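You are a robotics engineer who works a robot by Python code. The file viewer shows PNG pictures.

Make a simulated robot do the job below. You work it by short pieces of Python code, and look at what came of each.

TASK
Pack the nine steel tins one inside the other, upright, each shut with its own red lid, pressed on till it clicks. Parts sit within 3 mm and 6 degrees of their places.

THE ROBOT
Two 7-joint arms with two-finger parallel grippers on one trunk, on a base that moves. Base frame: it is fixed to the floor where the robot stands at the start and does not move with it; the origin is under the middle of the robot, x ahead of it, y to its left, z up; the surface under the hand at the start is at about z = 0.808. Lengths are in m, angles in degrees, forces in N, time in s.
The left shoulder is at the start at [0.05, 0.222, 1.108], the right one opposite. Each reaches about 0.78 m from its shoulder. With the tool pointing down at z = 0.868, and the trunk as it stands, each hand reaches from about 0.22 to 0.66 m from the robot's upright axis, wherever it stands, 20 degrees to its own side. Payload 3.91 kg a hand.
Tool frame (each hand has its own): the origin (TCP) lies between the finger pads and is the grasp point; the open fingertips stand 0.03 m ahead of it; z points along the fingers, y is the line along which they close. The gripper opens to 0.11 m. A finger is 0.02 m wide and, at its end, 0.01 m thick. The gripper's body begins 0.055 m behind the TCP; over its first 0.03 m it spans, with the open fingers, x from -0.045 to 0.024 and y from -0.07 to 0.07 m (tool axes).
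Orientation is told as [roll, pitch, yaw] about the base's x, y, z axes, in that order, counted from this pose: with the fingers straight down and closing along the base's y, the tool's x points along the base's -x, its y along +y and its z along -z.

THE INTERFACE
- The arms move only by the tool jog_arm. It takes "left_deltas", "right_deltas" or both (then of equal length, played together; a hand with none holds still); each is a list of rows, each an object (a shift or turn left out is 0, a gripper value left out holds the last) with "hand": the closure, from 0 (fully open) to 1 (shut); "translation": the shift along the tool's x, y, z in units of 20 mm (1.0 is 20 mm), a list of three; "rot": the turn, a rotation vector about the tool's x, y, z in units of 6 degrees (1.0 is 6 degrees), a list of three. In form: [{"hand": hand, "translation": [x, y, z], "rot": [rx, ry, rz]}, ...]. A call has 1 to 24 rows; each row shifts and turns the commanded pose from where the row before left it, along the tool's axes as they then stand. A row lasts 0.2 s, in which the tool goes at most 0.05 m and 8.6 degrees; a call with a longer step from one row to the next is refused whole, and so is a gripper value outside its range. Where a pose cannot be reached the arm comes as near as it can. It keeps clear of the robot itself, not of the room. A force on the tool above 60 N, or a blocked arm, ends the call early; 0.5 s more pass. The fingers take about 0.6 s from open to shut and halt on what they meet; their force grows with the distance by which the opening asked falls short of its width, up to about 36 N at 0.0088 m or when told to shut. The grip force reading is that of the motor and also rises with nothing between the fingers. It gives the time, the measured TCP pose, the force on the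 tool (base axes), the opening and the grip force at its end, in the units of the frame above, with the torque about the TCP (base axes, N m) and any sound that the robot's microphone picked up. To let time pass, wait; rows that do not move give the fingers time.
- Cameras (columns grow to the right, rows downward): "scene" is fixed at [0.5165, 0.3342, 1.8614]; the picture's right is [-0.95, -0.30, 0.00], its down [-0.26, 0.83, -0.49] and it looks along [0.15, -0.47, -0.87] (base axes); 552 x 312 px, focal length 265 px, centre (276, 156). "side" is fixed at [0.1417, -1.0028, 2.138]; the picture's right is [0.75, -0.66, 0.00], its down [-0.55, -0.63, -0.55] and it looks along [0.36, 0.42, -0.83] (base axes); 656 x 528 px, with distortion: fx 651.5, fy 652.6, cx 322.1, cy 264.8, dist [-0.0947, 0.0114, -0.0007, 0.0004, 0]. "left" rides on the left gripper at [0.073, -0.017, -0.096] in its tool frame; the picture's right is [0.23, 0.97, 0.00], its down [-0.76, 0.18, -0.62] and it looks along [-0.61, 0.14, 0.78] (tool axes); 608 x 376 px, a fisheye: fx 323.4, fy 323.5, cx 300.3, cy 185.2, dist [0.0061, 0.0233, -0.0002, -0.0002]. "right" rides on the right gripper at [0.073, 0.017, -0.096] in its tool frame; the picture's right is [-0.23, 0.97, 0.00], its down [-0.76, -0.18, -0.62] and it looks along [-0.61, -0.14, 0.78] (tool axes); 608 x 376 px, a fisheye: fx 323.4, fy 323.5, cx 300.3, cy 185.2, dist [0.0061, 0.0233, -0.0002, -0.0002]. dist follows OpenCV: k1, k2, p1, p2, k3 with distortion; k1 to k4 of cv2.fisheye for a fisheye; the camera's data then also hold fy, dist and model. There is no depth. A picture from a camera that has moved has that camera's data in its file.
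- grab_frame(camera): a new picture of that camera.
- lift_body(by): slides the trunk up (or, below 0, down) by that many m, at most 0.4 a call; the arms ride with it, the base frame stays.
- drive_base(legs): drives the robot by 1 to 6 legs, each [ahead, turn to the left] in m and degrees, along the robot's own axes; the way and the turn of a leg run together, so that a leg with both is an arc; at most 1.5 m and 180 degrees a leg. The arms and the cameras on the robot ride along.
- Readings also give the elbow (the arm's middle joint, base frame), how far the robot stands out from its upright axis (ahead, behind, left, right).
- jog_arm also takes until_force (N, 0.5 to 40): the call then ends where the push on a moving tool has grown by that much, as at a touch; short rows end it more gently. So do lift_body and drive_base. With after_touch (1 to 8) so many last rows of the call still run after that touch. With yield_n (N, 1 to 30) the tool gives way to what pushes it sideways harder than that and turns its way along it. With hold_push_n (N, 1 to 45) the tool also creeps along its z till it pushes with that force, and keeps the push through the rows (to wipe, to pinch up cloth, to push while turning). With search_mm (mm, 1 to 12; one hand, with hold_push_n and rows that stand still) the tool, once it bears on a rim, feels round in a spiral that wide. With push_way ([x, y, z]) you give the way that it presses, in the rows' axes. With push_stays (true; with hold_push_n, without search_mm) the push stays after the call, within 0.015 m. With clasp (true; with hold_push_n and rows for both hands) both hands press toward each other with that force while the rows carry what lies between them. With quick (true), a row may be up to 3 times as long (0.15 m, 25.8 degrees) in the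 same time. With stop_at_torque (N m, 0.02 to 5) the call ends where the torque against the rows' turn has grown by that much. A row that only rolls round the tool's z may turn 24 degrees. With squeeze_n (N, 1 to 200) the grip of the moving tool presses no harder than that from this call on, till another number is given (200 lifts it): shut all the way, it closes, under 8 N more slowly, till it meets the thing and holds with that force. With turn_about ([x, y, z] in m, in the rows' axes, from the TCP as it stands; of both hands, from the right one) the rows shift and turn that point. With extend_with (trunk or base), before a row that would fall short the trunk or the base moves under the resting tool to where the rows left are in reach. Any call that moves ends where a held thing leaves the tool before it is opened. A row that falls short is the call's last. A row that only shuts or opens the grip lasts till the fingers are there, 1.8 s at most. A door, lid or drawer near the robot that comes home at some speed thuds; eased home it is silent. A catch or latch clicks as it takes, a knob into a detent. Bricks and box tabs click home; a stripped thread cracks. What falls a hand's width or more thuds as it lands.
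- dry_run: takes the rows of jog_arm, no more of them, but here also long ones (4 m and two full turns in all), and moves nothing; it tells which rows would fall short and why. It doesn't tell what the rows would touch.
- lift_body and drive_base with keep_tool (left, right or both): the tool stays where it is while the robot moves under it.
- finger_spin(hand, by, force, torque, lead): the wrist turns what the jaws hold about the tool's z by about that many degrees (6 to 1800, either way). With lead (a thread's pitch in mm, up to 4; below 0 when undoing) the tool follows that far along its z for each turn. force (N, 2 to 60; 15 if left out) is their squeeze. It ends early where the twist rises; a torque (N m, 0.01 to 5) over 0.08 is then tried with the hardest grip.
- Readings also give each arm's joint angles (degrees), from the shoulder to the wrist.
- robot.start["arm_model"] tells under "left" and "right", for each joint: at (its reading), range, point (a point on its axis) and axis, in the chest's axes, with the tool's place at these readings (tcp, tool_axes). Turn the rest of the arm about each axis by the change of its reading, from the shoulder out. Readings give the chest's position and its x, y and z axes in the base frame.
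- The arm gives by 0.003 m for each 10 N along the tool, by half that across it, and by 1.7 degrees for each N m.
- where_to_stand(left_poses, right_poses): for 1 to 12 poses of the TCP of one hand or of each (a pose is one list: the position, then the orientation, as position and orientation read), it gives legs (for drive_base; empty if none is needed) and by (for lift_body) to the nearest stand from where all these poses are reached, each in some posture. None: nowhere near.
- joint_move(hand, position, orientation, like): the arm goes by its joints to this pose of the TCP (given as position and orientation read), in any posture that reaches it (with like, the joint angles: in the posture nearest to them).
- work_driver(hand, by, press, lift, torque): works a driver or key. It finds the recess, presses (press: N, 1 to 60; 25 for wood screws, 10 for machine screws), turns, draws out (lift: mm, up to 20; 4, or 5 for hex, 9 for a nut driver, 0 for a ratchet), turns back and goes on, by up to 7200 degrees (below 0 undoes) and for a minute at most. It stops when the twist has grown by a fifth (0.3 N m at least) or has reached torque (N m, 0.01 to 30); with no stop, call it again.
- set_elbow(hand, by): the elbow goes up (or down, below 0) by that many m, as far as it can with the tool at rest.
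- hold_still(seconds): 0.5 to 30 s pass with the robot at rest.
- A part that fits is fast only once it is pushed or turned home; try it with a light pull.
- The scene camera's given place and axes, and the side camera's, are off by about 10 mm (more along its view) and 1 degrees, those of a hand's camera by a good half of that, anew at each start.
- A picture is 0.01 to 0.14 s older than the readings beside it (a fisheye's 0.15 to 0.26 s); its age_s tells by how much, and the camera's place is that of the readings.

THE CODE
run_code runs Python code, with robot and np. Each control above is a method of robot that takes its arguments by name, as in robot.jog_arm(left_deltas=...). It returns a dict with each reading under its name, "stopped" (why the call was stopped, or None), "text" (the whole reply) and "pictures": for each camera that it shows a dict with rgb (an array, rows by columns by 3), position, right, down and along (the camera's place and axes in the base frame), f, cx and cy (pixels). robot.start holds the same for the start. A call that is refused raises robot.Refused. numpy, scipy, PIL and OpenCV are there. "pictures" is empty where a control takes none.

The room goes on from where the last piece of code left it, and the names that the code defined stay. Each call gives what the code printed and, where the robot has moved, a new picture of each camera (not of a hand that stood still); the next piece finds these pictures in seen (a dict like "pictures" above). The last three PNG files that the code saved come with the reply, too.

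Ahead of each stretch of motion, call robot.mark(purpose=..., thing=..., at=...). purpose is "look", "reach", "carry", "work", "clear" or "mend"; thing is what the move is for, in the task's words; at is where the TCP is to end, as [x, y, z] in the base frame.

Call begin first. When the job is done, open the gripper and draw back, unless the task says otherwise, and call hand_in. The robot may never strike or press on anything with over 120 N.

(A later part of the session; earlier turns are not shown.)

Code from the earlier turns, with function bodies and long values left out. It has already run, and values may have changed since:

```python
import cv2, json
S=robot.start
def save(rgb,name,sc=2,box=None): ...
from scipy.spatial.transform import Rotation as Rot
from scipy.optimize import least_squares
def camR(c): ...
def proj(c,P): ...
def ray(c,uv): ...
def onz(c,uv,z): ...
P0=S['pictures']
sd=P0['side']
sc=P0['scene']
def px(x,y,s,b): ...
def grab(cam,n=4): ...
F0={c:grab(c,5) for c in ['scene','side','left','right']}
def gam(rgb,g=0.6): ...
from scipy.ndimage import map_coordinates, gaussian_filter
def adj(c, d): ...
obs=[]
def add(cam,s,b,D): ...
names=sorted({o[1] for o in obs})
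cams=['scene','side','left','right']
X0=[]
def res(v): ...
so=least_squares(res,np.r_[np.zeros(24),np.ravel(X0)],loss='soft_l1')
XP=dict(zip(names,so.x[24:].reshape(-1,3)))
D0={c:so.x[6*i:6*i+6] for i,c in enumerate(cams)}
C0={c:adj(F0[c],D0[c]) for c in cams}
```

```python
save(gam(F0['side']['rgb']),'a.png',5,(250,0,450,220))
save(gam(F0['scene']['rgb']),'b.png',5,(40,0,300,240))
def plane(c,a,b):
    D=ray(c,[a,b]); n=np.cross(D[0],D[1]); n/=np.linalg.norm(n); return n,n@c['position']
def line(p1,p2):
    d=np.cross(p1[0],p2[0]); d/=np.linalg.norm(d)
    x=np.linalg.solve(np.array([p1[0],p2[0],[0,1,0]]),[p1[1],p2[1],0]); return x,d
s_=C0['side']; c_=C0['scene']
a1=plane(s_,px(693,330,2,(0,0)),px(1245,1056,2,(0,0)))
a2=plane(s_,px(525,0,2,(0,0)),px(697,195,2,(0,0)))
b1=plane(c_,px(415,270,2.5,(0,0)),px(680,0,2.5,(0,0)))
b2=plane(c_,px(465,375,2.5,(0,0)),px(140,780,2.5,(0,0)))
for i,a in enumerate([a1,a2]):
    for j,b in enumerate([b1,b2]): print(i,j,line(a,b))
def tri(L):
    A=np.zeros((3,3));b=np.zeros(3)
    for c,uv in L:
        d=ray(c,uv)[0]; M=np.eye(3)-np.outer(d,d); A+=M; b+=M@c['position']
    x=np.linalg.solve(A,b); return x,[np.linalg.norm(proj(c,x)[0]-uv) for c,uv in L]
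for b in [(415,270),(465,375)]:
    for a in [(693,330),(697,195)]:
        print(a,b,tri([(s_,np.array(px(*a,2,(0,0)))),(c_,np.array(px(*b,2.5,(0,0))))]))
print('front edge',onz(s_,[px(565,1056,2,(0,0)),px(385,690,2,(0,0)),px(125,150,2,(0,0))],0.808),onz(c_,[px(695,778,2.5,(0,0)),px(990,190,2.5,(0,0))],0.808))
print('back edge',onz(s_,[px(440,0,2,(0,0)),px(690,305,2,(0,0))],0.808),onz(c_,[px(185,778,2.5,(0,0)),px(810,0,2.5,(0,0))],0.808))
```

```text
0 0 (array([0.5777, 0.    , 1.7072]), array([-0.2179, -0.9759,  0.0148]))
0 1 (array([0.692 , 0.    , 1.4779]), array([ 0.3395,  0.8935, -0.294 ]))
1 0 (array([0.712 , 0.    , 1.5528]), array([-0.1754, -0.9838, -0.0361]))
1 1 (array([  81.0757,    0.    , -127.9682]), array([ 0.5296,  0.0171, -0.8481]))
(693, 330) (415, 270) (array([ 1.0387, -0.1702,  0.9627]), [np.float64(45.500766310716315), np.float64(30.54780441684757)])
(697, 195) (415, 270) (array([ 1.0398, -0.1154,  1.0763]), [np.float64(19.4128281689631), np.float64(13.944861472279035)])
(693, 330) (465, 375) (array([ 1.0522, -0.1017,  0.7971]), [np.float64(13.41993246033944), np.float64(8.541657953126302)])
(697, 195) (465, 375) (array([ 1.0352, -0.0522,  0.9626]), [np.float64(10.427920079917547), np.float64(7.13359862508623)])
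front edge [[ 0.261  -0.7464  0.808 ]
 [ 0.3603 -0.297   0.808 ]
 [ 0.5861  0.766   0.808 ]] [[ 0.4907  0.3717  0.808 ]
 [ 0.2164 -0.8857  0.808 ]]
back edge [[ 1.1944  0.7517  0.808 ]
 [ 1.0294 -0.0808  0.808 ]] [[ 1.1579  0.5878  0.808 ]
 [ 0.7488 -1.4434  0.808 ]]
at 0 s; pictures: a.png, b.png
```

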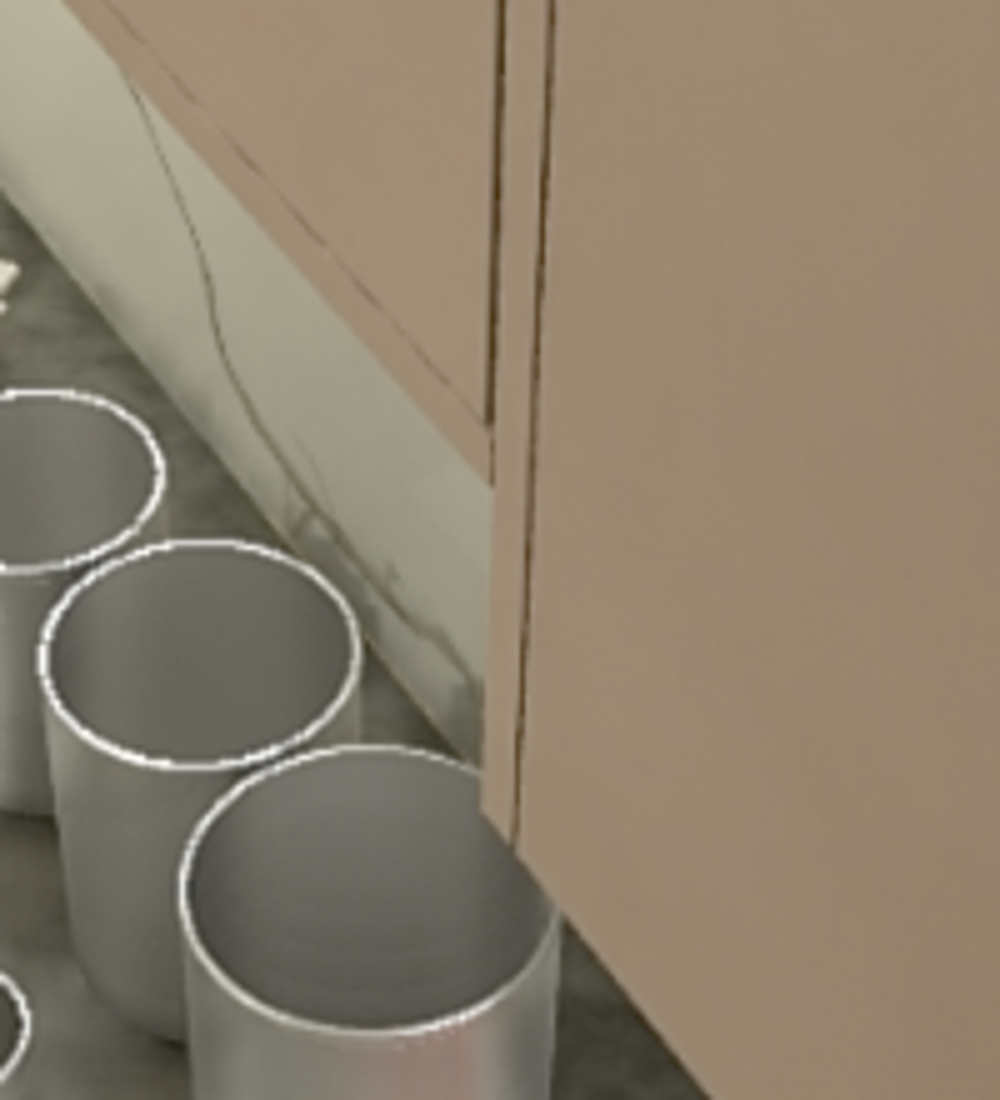

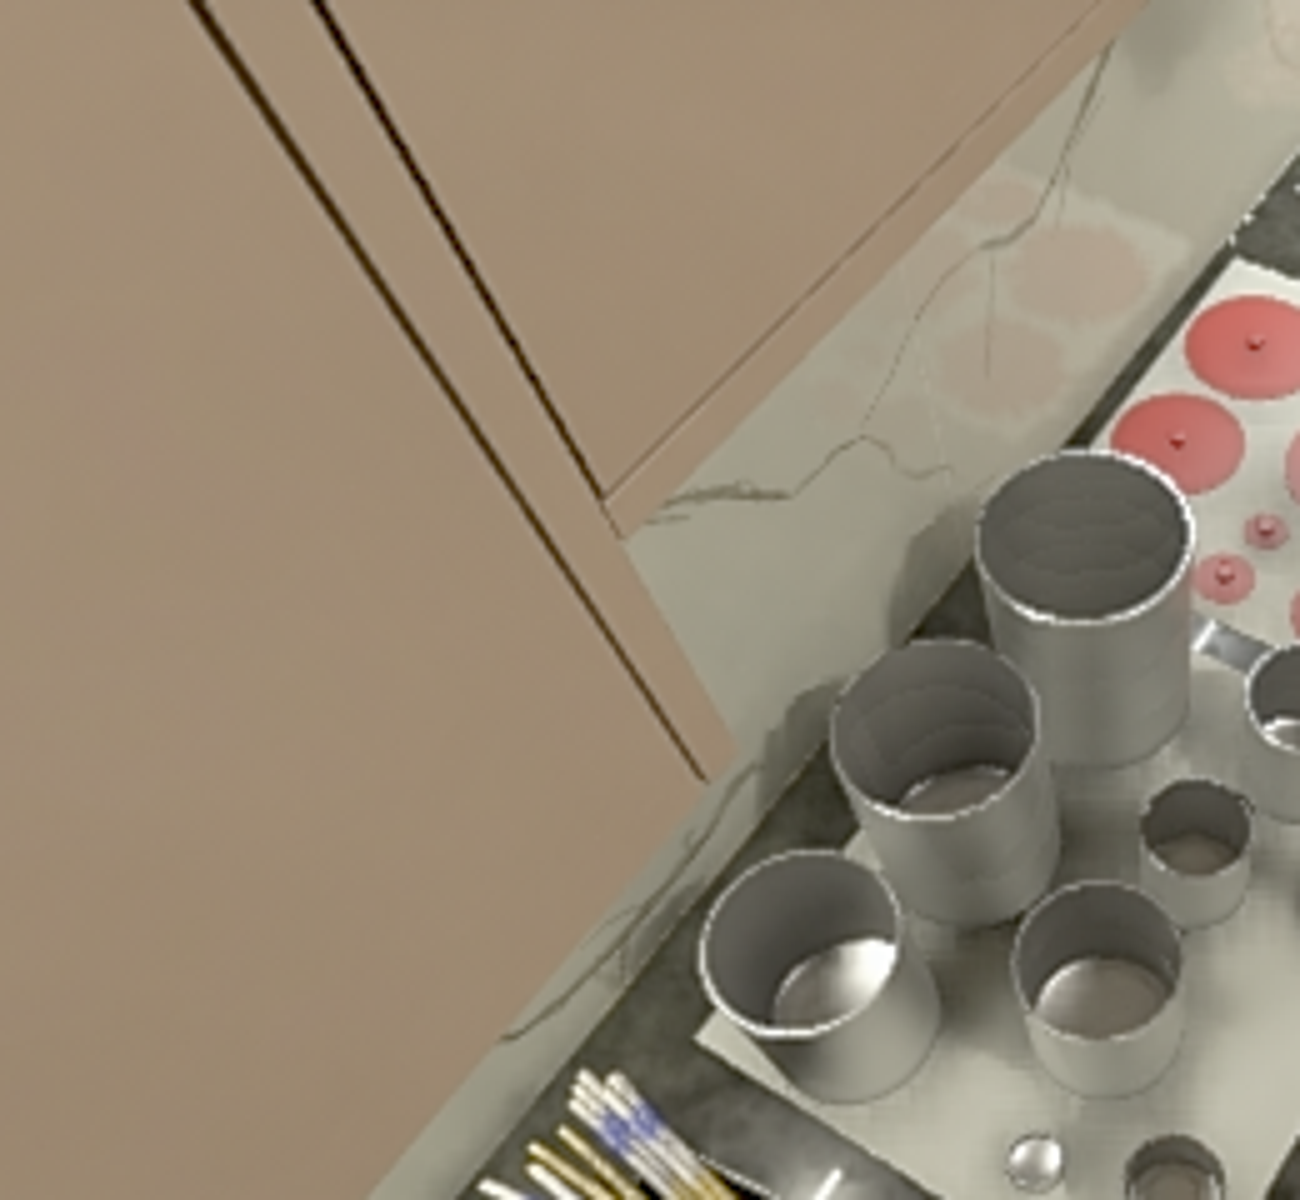

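```python
ang=np.radians(-12.13); nn=np.array([np.cos(ang),np.sin(ang),0]); tt=np.array([-np.sin(ang),np.cos(ang),0])
def cf(P): P=np.array(P); return np.stack([P@nn,P@tt,P[...,2]],-1)
def onn(c,uv,n):
    D=ray(c,uv); p=np.array(c['position']); return cf(p+D*((n-p@nn)/(D@nn))[:,None])
for n in [0.68,0.696,0.71,0.72]:
    print(n)
    print(onn(s_,[px(*a,5,(250,0)) for a in [(65,0),(493,486),(481,808),(710,1098)]],n))
    print(onn(c_,[px(*a,5,(40,0)) for a in [(1148,0),(624,539),(741,753),(372,1198)]],n))
for n in names: print(n,cf(XP[n]))
print('handles',onn(s_,[px(*a,2,(0,0)) for a in [(1160,668),(1095,768),(1285,808)]],0.69))
```

```text
0.68
[[ 0.68   -0.1772  1.5875]
 [ 0.68   -0.4243  1.5925]
 [ 0.68   -0.4247  1.4758]
 [ 0.68   -0.5433  1.4778]]
[[0.68   0.0306 1.5768]
 [0.68   0.3177 1.5728]
 [0.68   0.3193 1.4547]
 [0.68   0.4975 1.4499]]
0.696
[[ 0.696  -0.1394  1.5604]
 [ 0.696  -0.3985  1.5657]
 [ 0.696  -0.3989  1.4433]
 [ 0.696  -0.5233  1.4454]]
[[0.696  0.0043 1.5585]
 [0.696  0.3096 1.5542]
 [0.696  0.3113 1.4286]
 [0.696  0.5007 1.4235]]
0.71
[[ 0.71   -0.1064  1.5367]
 [ 0.71   -0.3759  1.5422]
 [ 0.71   -0.3763  1.4149]
 [ 0.71   -0.5057  1.4171]]
[[ 0.71   -0.0186  1.5424]
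 [ 0.71    0.3025  1.5379]
 [ 0.71    0.3042  1.4058]
 [ 0.71    0.5035  1.4004]]
0.72
[[ 0.72   -0.0828  1.5198]
 [ 0.72   -0.3598  1.5254]
 [ 0.72   -0.3602  1.3946]
 [ 0.72   -0.4932  1.3968]]
[[ 0.72   -0.035   1.5309]
 [ 0.72    0.2974  1.5262]
 [ 0.72    0.2992  1.3895]
 [ 0.72    0.5056  1.3839]]
A0 [ 0.4687 -0.1867  0.8076]
A1 [ 0.9283 -0.1918  0.809 ]
A2 [0.9381 0.3497 0.809 ]
A3 [0.4734 0.3577 0.8104]
B0 [ 0.5302 -0.2339  0.8083]
B1 [ 0.9942 -0.2221  0.809 ]
B2 [ 1.0044 -0.6848  0.8099]
B3 [ 0.5417 -0.6976  0.8098]
L1 [ 0.7801 -0.3452  0.8179]
L2 [ 0.7881 -0.2729  0.8166]
L3 [ 0.8642 -0.274   0.817 ]
L4 [ 0.7668 -0.6311  0.8155]
L5 [ 0.6619 -0.2934  0.8143]
L6 [ 0.6237 -0.6165  0.8135]
L7 [ 0.9156 -0.4021  0.8157]
L8 [ 0.913  -0.5666  0.8148]
L9 [ 0.7266 -0.4717  0.8128]
T1 [0.6357 0.2977 0.8414]
T2 [ 0.5205 -0.0161  0.8642]
T3 [0.5278 0.2717 0.8902]
T4 [0.6509 0.0242 0.9151]
T5 [ 0.6242 -0.1171  0.9388]
T6 [0.6475 0.1751 0.9655]
T7 [0.8295 0.2769 0.991 ]
T8 [0.8375 0.0954 1.016 ]
T9 [ 0.825  -0.099   1.0417]
handles [[ 0.69   -0.8288  1.6218]
 [ 0.69   -0.8307  1.5128]
 [ 0.69   -0.9098  1.626 ]]
at 0 s; pictures: none, as the robot has not moved
```

```python
def bf(n,t,z=0.): return n*nn+t*tt+np.array([0,0,z])
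def wts(h,poses):
    try:
        r=robot.where_to_stand(**{h+'_poses':[[float(x) for x in p] for p in poses]}); return r['text']
    except robot.Refused as e: return 'refused '+str(e)
for nm,z in [('L7',.85),('L8',.85),('L3',.85),('L1',.85),('T9',1.295),('T9',1.08),('T7',1.2),('T8',1.25)]:
    for h in ['right','left']:
        for pitch in [0,-30]:
            print(nm,z,h,pitch,wts(h,[[XP[nm][0],XP[nm][1],z,0,pitch,0]]).replace('\n',' | '))
print('wheel',onz(s_,[px(215,1000,2,(0,0))],0.1),onz(c_,[px(935,755,2.5,(0,0))],0.1))
```

```text
L7 0.85 right 0 legs: None | by: None
L7 0.85 right -30 legs: [[0.0, -71.6], [0.2372, 0.0], [0.0, 101.6]] | by: -0.1
L7 0.85 left 0 legs: None | by: None
L7 0.85 left -30 legs: [[0.0, -71.6], [0.2372, 0.0], [0.0, -18.4]] | by: -0.1
L8 0.85 right 0 legs: None | by: None
L8 0.85 right -30 legs: None | by: None
L8 0.85 left 0 legs: None | by: None
L8 0.85 left -30 legs: None | by: None
L3 0.85 right 0 legs: [[0.0, -71.6], [0.2372, 0.0], [0.0, 131.6]] | by: 0.0
L3 0.85 right -30 legs: [[0.0, -71.6], [0.2372, 0.0], [0.0, 101.6]] | by: -0.1
L3 0.85 left 0 legs: [[0.0, -71.6], [0.2372, 0.0], [0.0, -18.4]] | by: 0.0
L3 0.85 left -30 legs: [[0.0, -71.6], [0.2372, 0.0], [0.0, -18.4]] | by: 0.0
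L1 0.85 right 0 legs: [[0.0, -71.6], [0.2372, 0.0], [0.0, 101.6]] | by: 0.0
L1 0.85 right -30 legs: [[0.0, -45.0], [0.1061, 0.0], [0.0, 60.0]] | by: -0.1
L1 0.85 left 0 legs: [[0.0, -71.6], [0.2372, 0.0], [0.0, -18.4]] | by: 0.0
L1 0.85 left -30 legs: [[0.0, -71.6], [0.2372, 0.0], [0.0, 11.6]] | by: 0.0
T9 1.295 right 0 legs: None | by: None
T9 1.295 right -30 legs: [[0.0, -71.6], [0.2372, 0.0], [0.0, 131.6]] | by: 0.1
T9 1.295 left 0 legs: None | by: None
T9 1.295 left -30 legs: [[0.0, -71.6], [0.2372, 0.0], [0.0, 11.6]] | by: 0.1
T9 1.08 right 0 legs: [[0.0, -71.6], [0.2372, 0.0], [0.0, 131.6]] | by: 0.1
T9 1.08 right -30 legs: [[0.0, -45.0], [0.1061, 0.0], [0.0, 75.0]] | by: 0.1
T9 1.08 left 0 legs: [[0.0, -71.6], [0.2372, 0.0], [0.0, 11.6]] | by: 0.1
T9 1.08 left -30 legs: [[0.0, -71.6], [0.2372, 0.0], [0.0, 11.6]] | by: 0.0
T7 1.2 right 0 legs: [[0.0, 45.0], [0.2121, 0.0], [0.0, 15.0]] | by: 0.1
T7 1.2 right -30 legs: [[0.0, 45.0], [0.2121, 0.0], [0.0, 15.0]] | by: 0.1
T7 1.2 left 0 legs: [[0.0, 45.0], [0.2121, 0.0], [0.0, -105.0]] | by: 0.1
T7 1.2 left -30 legs: [[0.0, 45.0], [0.2121, 0.0], [0.0, -105.0]] | by: 0.1
T8 1.25 right 0 legs: [[0.0, 45.0], [0.2121, 0.0], [0.0, 15.0]] | by: 0.1
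T8 1.25 right -30 legs: [[0.0, 45.0], [0.2121, 0.0], [0.0, -15.0]] | by: 0.1
T8 1.25 left 0 legs: [[0.0, 45.0], [0.2121, 0.0], [0.0, -135.0]] | by: 0.1
T8 1.25 left -30 legs: [[0.0, 45.0], [0.2121, 0.0], [0.0, -135.0]] | by: 0.1
wheel [[-0.0383 -0.1895  0.1   ]] [[-0.043   0.1712  0.1   ]]
at 0 s; pictures: scene, side
```

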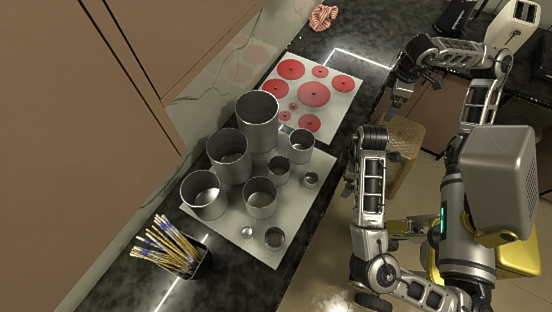

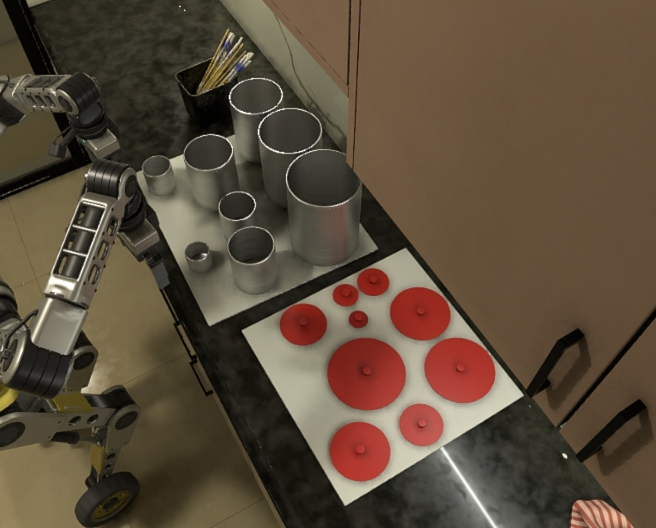

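```python
ims=[]
for nm in ['L1','L2','L5','L6','L9','L8']:
    u,v=proj(C0['side'],XP[nm])[0]; u=int(u);v=int(v)
    ims.append(cv2.resize(gam(F0['side']['rgb'][v-18:v+18,u-18:u+18],0.7),None,fx=12,fy=12,interpolation=cv2.INTER_CUBIC))
save(np.clip(np.vstack([np.hstack(ims[:3]),np.hstack(ims[3:])]),0,255),'a.png',1)
save(gam(F0['side']['rgb'],0.55),'b.png',8,(70,140,200,310))
save(gam(F0['left']['rgb'],0.5),'c.png',2.3)
AM=S['arm_model']
def fk(h,q,full=False):
    m=AM[h]; T=np.eye(4); pts=[]; axs=[]
    for i in range(7):
        p=np.array(m['point'][i]); a=np.array(m['axis'][i]); a=a/np.linalg.norm(a)
        pts.append(T[:3,:3]@p+T[:3,3]); axs.append(T[:3,:3]@a)
        R=Rot.from_rotvec(a*np.radians(q[i]-m['at'][i])).as_matrix(); A=np.eye(4); A[:3,:3]=R; A[:3,3]=p-R@p; T=T@A
    p=T[:3,:3]@np.array(m['tcp'])+T[:3,3]; R=T[:3,:3]@np.array(m['tool_axes']).T
    return (p,R,np.array(pts),np.array(axs)) if full else (p,R)
for q in [[0]*7,[90,0,0,0,0,0,0],[0,0,0,90,0,0,0],[0,90,0,90,0,0,0],[0,0,0,90,0,45,0]]:
    p,R,pts,axs=fk('right',q,True); print(q,p,'x',R[:,0],'z',R[:,2],'elbow',pts[3],'wrist',pts[5])
r=robot.dry_run(right_deltas=[{'translation':[-5,0,5],'rot':[0,0,0]},{'rot':[0,0,-15]},{'rot':[0,0,-15]}]); print(r)
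print('stool',cf(onz(c_,[px(975,495,2.5,(0,0))],0)),[cf(onz(c_,[px(*a,2.5,(0,0)) for a in [(1030,398),(1065,325),(955,285)]],z)) for z in (.3,.4,.5)])
```

```text
[0, 0, 0, 0, 0, 0, 0] [ 0.05   -0.2221 -0.7756] x [-1.      0.0001 -0.0001] z [ 0.0001 -0.0002 -1.    ] elbow [ 0.07   -0.2221 -0.2976] wrist [ 0.05   -0.2221 -0.5856]
[90, 0, 0, 0, 0, 0, 0] [ 0.8256 -0.2221  0.    ] x [ 0.0001  0.0001 -1.    ] z [ 1.     -0.0002  0.0001] elbow [ 0.3476 -0.2221  0.02  ] wrist [ 0.6356 -0.2221  0.    ]
[0, 0, 0, 90, 0, 0, 0] [ 0.548  -0.2221 -0.3176] x [ 0.0001 -0.0001 -1.    ] z [ 1.     -0.0001  0.0001] elbow [ 0.07   -0.2221 -0.2976] wrist [ 0.358  -0.2221 -0.3176]
[0, 90, 0, 90, 0, 0, 0] [ 0.548  -0.5398 -0.0001] x [ 0.0001 -1.      0.0001] z [1.     0.0001 0.0002] elbow [ 0.07   -0.5198 -0.0001] wrist [ 0.358  -0.5398 -0.0001]
[0, 0, 0, 90, 0, 45, 0] [ 0.4923 -0.2221 -0.1833] x [ 0.7072 -0.0001 -0.707 ] z [ 0.707  -0.0001  0.7072] elbow [ 0.07   -0.2221 -0.2976] wrist [ 0.358  -0.2221 -0.3176]
{'stopped': None, 'text': 'right hand would fall short: row 2, 3 (row 2: joint 1, 6, 7 at its end (1 is at the shoulder); short by 0.001 m and 57.0 degrees; another posture of the arm reaches the last pose; with extend_with the robot looks for a place from which the rows are in reach)', 'right hand would fall short': 'row 2, 3 (row 2: joint 1, 6, 7 at its end (1 is at the shoulder); short by 0.001 m and 57.0 degrees; another posture of the arm reaches the last pose; with extend_with the robot looks for a place from which the rows are in reach)', 'pictures': {}}
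stool [[ 0.0262 -0.5615  0.    ]] [array([[ 0.051 , -0.739 ,  0.3   ],
       [ 0.0327, -1.0232,  0.3   ],
       [ 0.3528, -1.0012,  0.3   ]]), array([[ 0.075 , -0.6634,  0.4   ],
       [ 0.0578, -0.9295,  0.4   ],
       [ 0.3575, -0.9089,  0.4   ]]), array([[ 0.0989, -0.5878,  0.5   ],
       [ 0.0829, -0.8358,  0.5   ],
       [ 0.3622, -0.8165,  0.5   ]])]
at 0 s; pictures: scene, side, a.png, b.png, c.png
```

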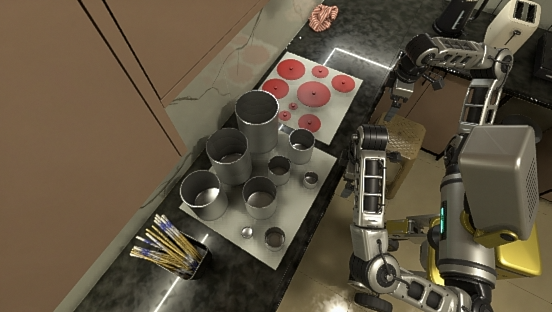

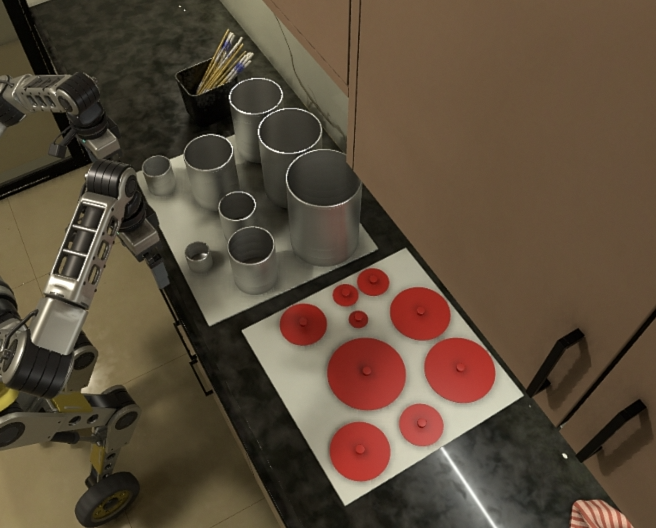

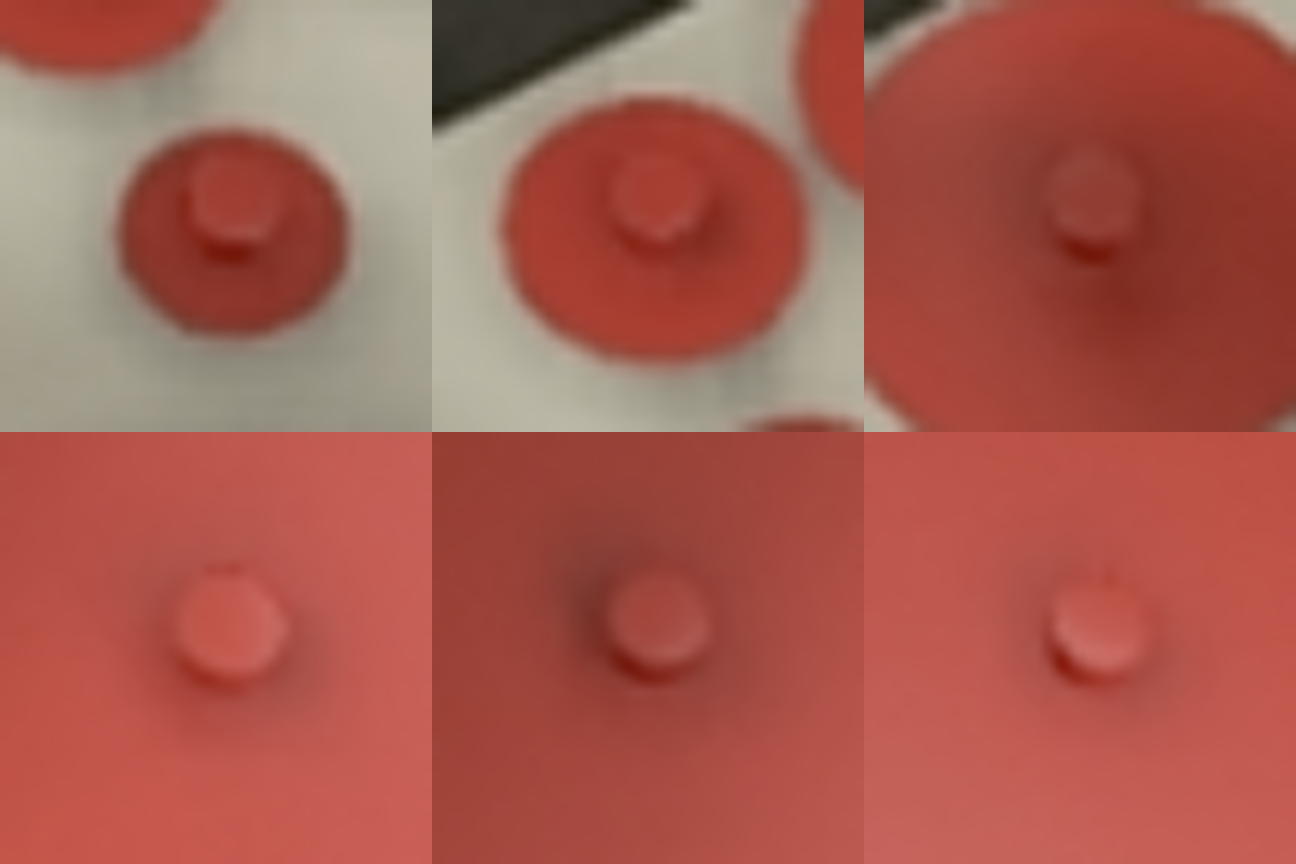

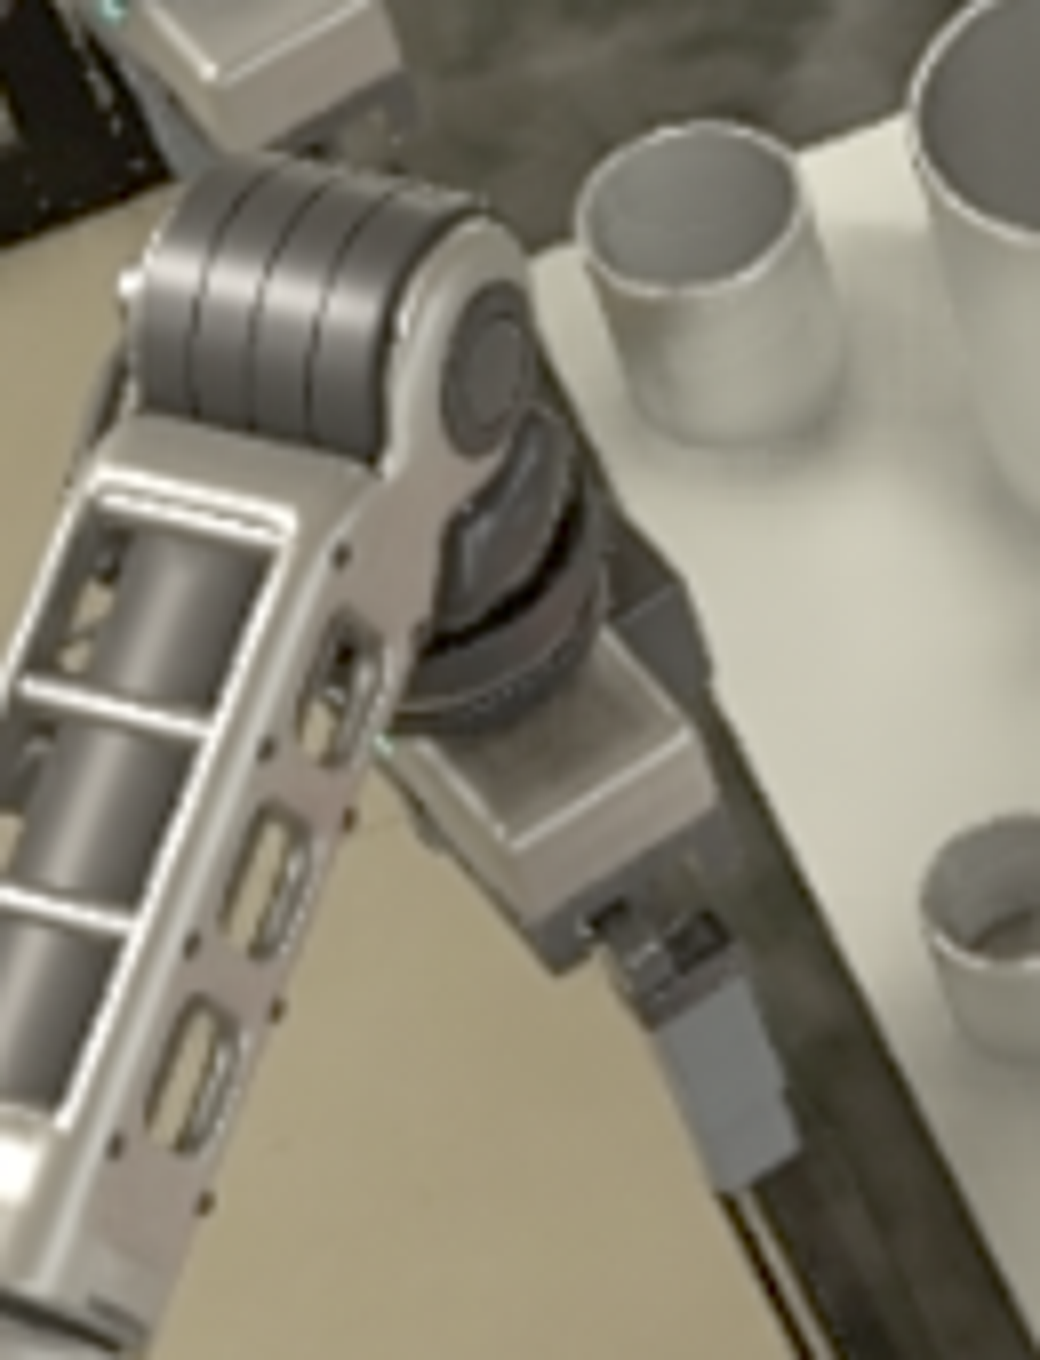

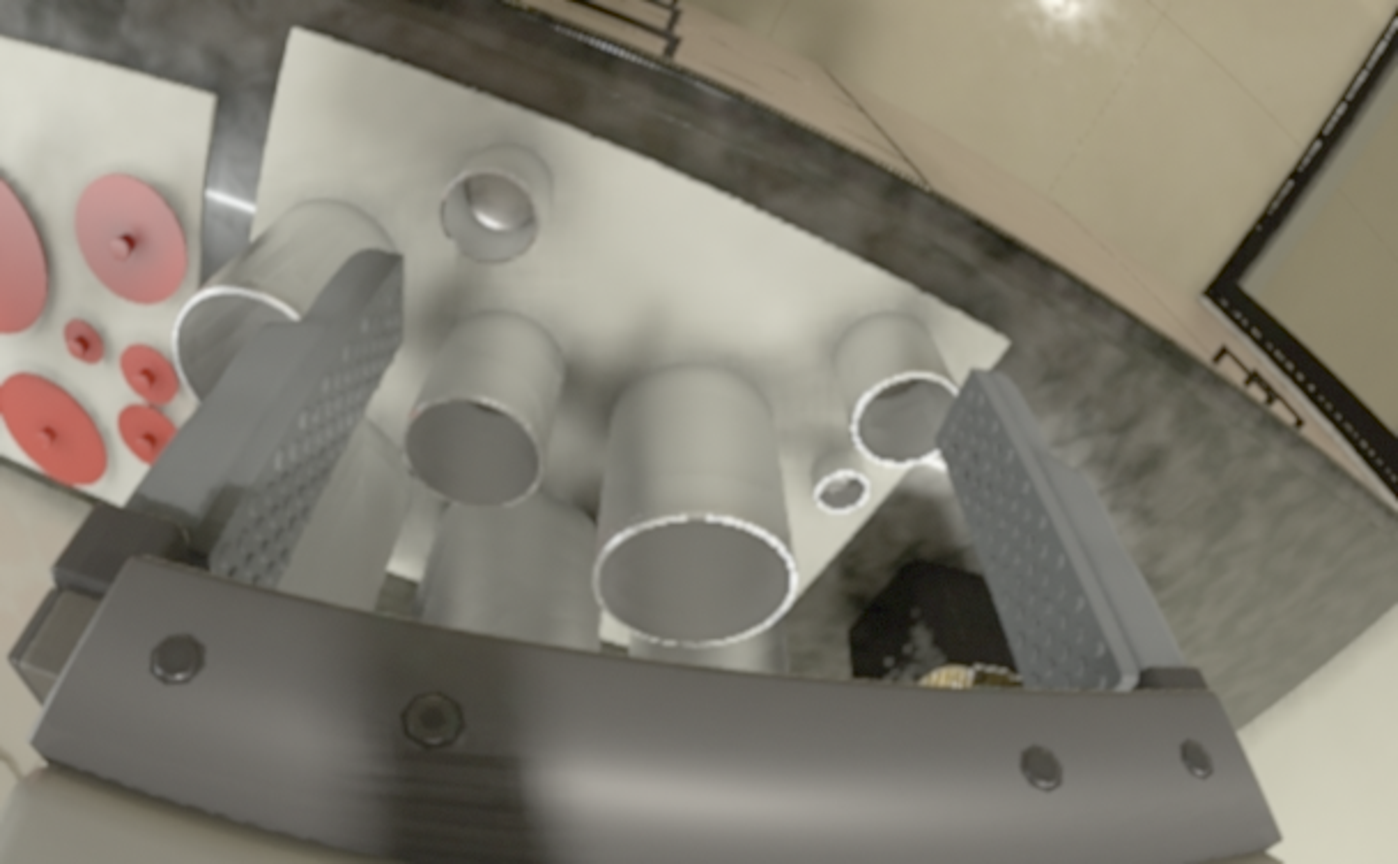

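```python
def Rrpy(o): return Rot.from_euler('xyz',o,degrees=True).as_matrix()@np.diag([-1.,1,-1])
def rpy(R): return Rot.from_matrix(R@np.diag([-1.,1,-1])).as_euler('xyz',degrees=True)
for h in ['left','right']:
    R=Rrpy(S[h+'_orientation']); p=np.array(S[h+'_position'])
    print(h,R.T@(F0[h]['position']-p),camR(F0[h])@R)
save(gam(F0['right']['rgb'],0.5),'a.png',5,(30,130,230,330))
save(gam(F0['right']['rgb'],0.5),'b.png',5,(390,70,590,270))
h='left';R=Rrpy(S[h+'_orientation']); p=np.array(S[h+'_position']); c=C0[h]
for a in [(402,257),(365,250),(335,275),(305,320),(270,325),(215,390),(125,505),(975,370),(995,372),(1050,455),(1085,478),(1170,668)]:
    d=R.T@ray(c,px(*a,2.3,(0,0)))[0]; o=R.T@(c['position']-p); print(a,(o+d*(0.01-o[0])/d[0])*1000)
def circ(c3,r,n=120,ax=None,a=None):
    if a is None: a=np.linspace(0,2*np.pi,n,endpoint=False)
    if ax is None: e1,e2=np.array([1.,0,0]),np.array([0,1.,0])
    else:
        e1=np.cross([0,1.,0],ax); e1/=np.linalg.norm(e1); e2=np.cross(ax,e1)
    return np.array(c3)+r*(np.cos(a)[:,None]*e1+np.sin(a)[:,None]*e2)
def profiles(img,uv,w,step=0.25):
    t=np.roll(uv,-1,0)-np.roll(uv,1,0); t/=np.linalg.norm(t,axis=1)[:,None]; nrm=np.stack([t[:,1],-t[:,0]],1)
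    if np.mean(np.sum(nrm*(uv-uv.mean(0)),1))<0: nrm=-nrm
    s=np.arange(-w,w+1e-6,step); G=uv[:,None,:]+s[None,:,None]*nrm[:,None,:]
    ok=(G[...,0].min(1)>1)&(G[...,1].min(1)>1)&(G[...,0].max(1)<img.shape[1]-2)&(G[...,1].max(1)<img.shape[0]-2)
    return map_coordinates(img,[G[...,1],G[...,0]],order=3,mode='nearest'),s,nrm,ok
def redness(rgb):
    rgb=np.asarray(rgb,float); return rgb[...,0]-0.5*(rgb[...,1]+rgb[...,2])
def peak(y,s):
    i=int(np.argmax(y))
    if i==0 or i==len(y)-1: return None
    d=y[i-1]-2*y[i]+y[i+1]; return s[i]+(s[1]-s[0])*0.5*(y[i-1]-y[i+1])/d, y[i]
def lid_edges(c,c3,r,w=3,n=120,ax=None):
    uv=proj(c,circ(c3,r,n,ax)); rgb=np.asarray(c['rgb'],float)
    pr,s,nrm,ok=profiles(gaussian_filter(redness(rgb),0.6),uv,w); out=[]
    for i in np.where(ok)[0]:
        y=pr[i]; hi=y[:3].mean(); lo=y[-3:].mean()
        if hi<25 or lo>0.4*hi: continue
        pk=peak(-np.gradient(y),s)
        if pk: out.append(uv[i]+nrm[i]*pk[0])
    return np.array(out).reshape(-1,2)
def rim_edges(c,c3,r,w=2.5,n=120,thr=4,sig=0.7):
    uv=proj(c,circ(c3,r,n)); g=gaussian_filter(np.asarray(c['rgb'],float).mean(2),sig)
    pr,s,nrm,ok=profiles(g,uv,w+2.0); out=[]; k=8
    for i in np.where(ok)[0]:
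        y=pr[i]; z=y[k:-k]-0.5*(y[:-2*k]+y[2*k:]); pk=peak(z,s[k:-k])
        if pk:
            j=int(np.argmax(z))+k
            if y[j]-max(y[j-k],y[j+k])>thr: out.append(uv[i]+nrm[i]*pk[0])
    return np.array(out).reshape(-1,2)
def cres(c,E,c3,r):
    # signed distance (px) of edge points from projected horizontal circle
    P=onz(c,E,c3[2]); d=P[:,:2]-np.array(c3[:2]); rr=np.linalg.norm(d,axis=1); u=d/rr[:,None]
    Q=np.c_[np.array(c3[:2])+r*u,np.full(len(u),c3[2])]; T=np.c_[-u[:,1],u[:,0],np.zeros(len(u))]
    a=proj(c,Q); t=proj(c,Q+1e-4*T)-a; t/=np.linalg.norm(t,axis=1)[:,None]
    e=E-a; return np.sign(rr-r)*np.abs(e[:,0]*t[:,1]-e[:,1]*t[:,0])
def fitc(c,c3,r,kind,ws=(4,2.5,2),fixr=False,n=120,**kw):
    c3=np.array(c3,float)
    for w in ws:
        E=(lid_edges if kind=='L' else rim_edges)(c,c3,r,w,n,**kw)
        if len(E)<8: return None
        so=least_squares(lambda v:cres(c,E,[v[0],v[1],c3[2]],r if fixr else v[2]),[c3[0],c3[1],r],loss='cauchy',f_scale=0.4,x_scale=1e-3)
        c3[:2]=so.x[:2]; r=r if fixr else so.x[2]
    return c3,r,E,np.median(np.abs(so.fun))
for kind in 'TL':
    for k in range(1,10):
        for cn in ['side','scene']:
            o=fitc(C0[cn],XP[kind+str(k)],0.0225+0.0075*(k-1),kind,ws=(3,2,1.5))
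            if o: print(kind,k,cn,o[0],round(o[1]*1000,1),len(o[2]),round(o[3],2))
```

```text
left [ 0.0737 -0.015  -0.0967] [[ 0.226   0.9741  0.0008]
 [-0.7614  0.1771 -0.6236]
 [-0.6076  0.1403  0.7818]]
right [ 0.0743  0.0176 -0.0947] [[-0.2284  0.9736  0.0004]
 [-0.7603 -0.1781 -0.6247]
 [-0.6081 -0.143   0.7809]]
(402, 257) [ 10.     -55.6847  25.3543]
(365, 250) [ 10.     -63.1657  25.8691]
(335, 275) [ 10.     -64.6937  15.2188]
(305, 320) [ 10.     -63.5847   0.1679]
(270, 325) [ 10.     -68.3979  -2.732 ]
(215, 390) [ 10.     -68.7201 -20.0426]
(125, 505) [ 10.     -69.3236 -42.9894]
(975, 370) [10.     55.5096 25.2235]
(995, 372) [10.     60.7771 26.3999]
(1050, 455) [10.     62.9761  0.7243]
(1085, 478) [10.     68.799  -4.1998]
(1170, 668) [ 10.      65.7687 -45.204 ]
T 1 side [0.7251 0.145  0.8414] 67.1 110 0.13
T 1 scene [0.6826 0.1602 0.8414] 13.1 88 0.19
T 2 side [ 0.5041 -0.1268  0.8642] 27.7 41 0.05
T 2 scene [ 0.5045 -0.1251  0.8642] 30.9 42 0.1
T 3 side [0.5722 0.1517 0.8902] 36.4 96 0.08
T 3 scene [0.5722 0.1641 0.8902] 31.1 38 0.08
T 4 side [ 0.6411 -0.1138  0.9151] 44.6 120 0.09
T 4 scene [ 0.6417 -0.1153  0.9151] 47.5 51 0.21
T 5 side [ 0.586  -0.2448  0.9388] 53.0 111 0.1
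T 5 scene [ 0.586  -0.2477  0.9388] 53.5 92 0.13
T 6 side [0.6696 0.0353 0.9655] 60.7 110 0.13
T 6 scene [0.669  0.0343 0.9655] 61.8 63 0.11
T 7 side [0.8697 0.0969 0.991 ] 68.6 120 0.11
T 7 scene [0.8697 0.0937 0.991 ] 68.8 102 0.08
T 8 side [ 0.8401 -0.0814  1.016 ] 76.9 120 0.1
T 8 scene [ 0.8388 -0.0845  1.016 ] 77.1 88 0.13
T 9 side [ 0.7875 -0.269   1.0417] 85.4 95 0.07
T 9 scene [ 0.7877 -0.272   1.0417] 85.6 100 0.1
L 1 side [ 0.69   -0.5018  0.8179] 22.6 120 0.07
L 2 side [ 0.7125 -0.4325  0.8166] 30.8 111 0.04
L 2 scene [ 0.7133 -0.4312  0.8166] 30.4 101 0.04
L 3 side [ 0.7876 -0.4489  0.817 ] 39.0 114 0.07
L 4 side [ 0.6178 -0.7777  0.8155] 47.2 120 0.04
L 4 scene [ 0.6174 -0.7794  0.8155] 46.1 120 0.05
L 5 side [ 0.5863 -0.4252  0.8143] 55.1 120 0.07
L 5 scene [ 0.5864 -0.4275  0.8143] 54.5 103 0.07
L 6 side [ 0.4813 -0.7329  0.8135] 63.3 120 0.03
L 6 scene [ 0.4806 -0.7366  0.8135] 62.1 120 0.03
L 7 side [ 0.812  -0.5846  0.8157] 71.4 120 0.07
L 7 scene [ 0.8114 -0.5858  0.8157] 70.0 87 0.03
L 8 side [ 0.7752 -0.7446  0.8148] 79.5 120 0.06
L 8 scene [ 0.7742 -0.7473  0.8148] 78.0 114 0.05
L 9 side [ 0.6131 -0.6121  0.8128] 87.6 120 0.04
L 9 scene [ 0.6126 -0.6165  0.8128] 87.1 120 0.04
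at 0 s; pictures: a.png, b.png
```

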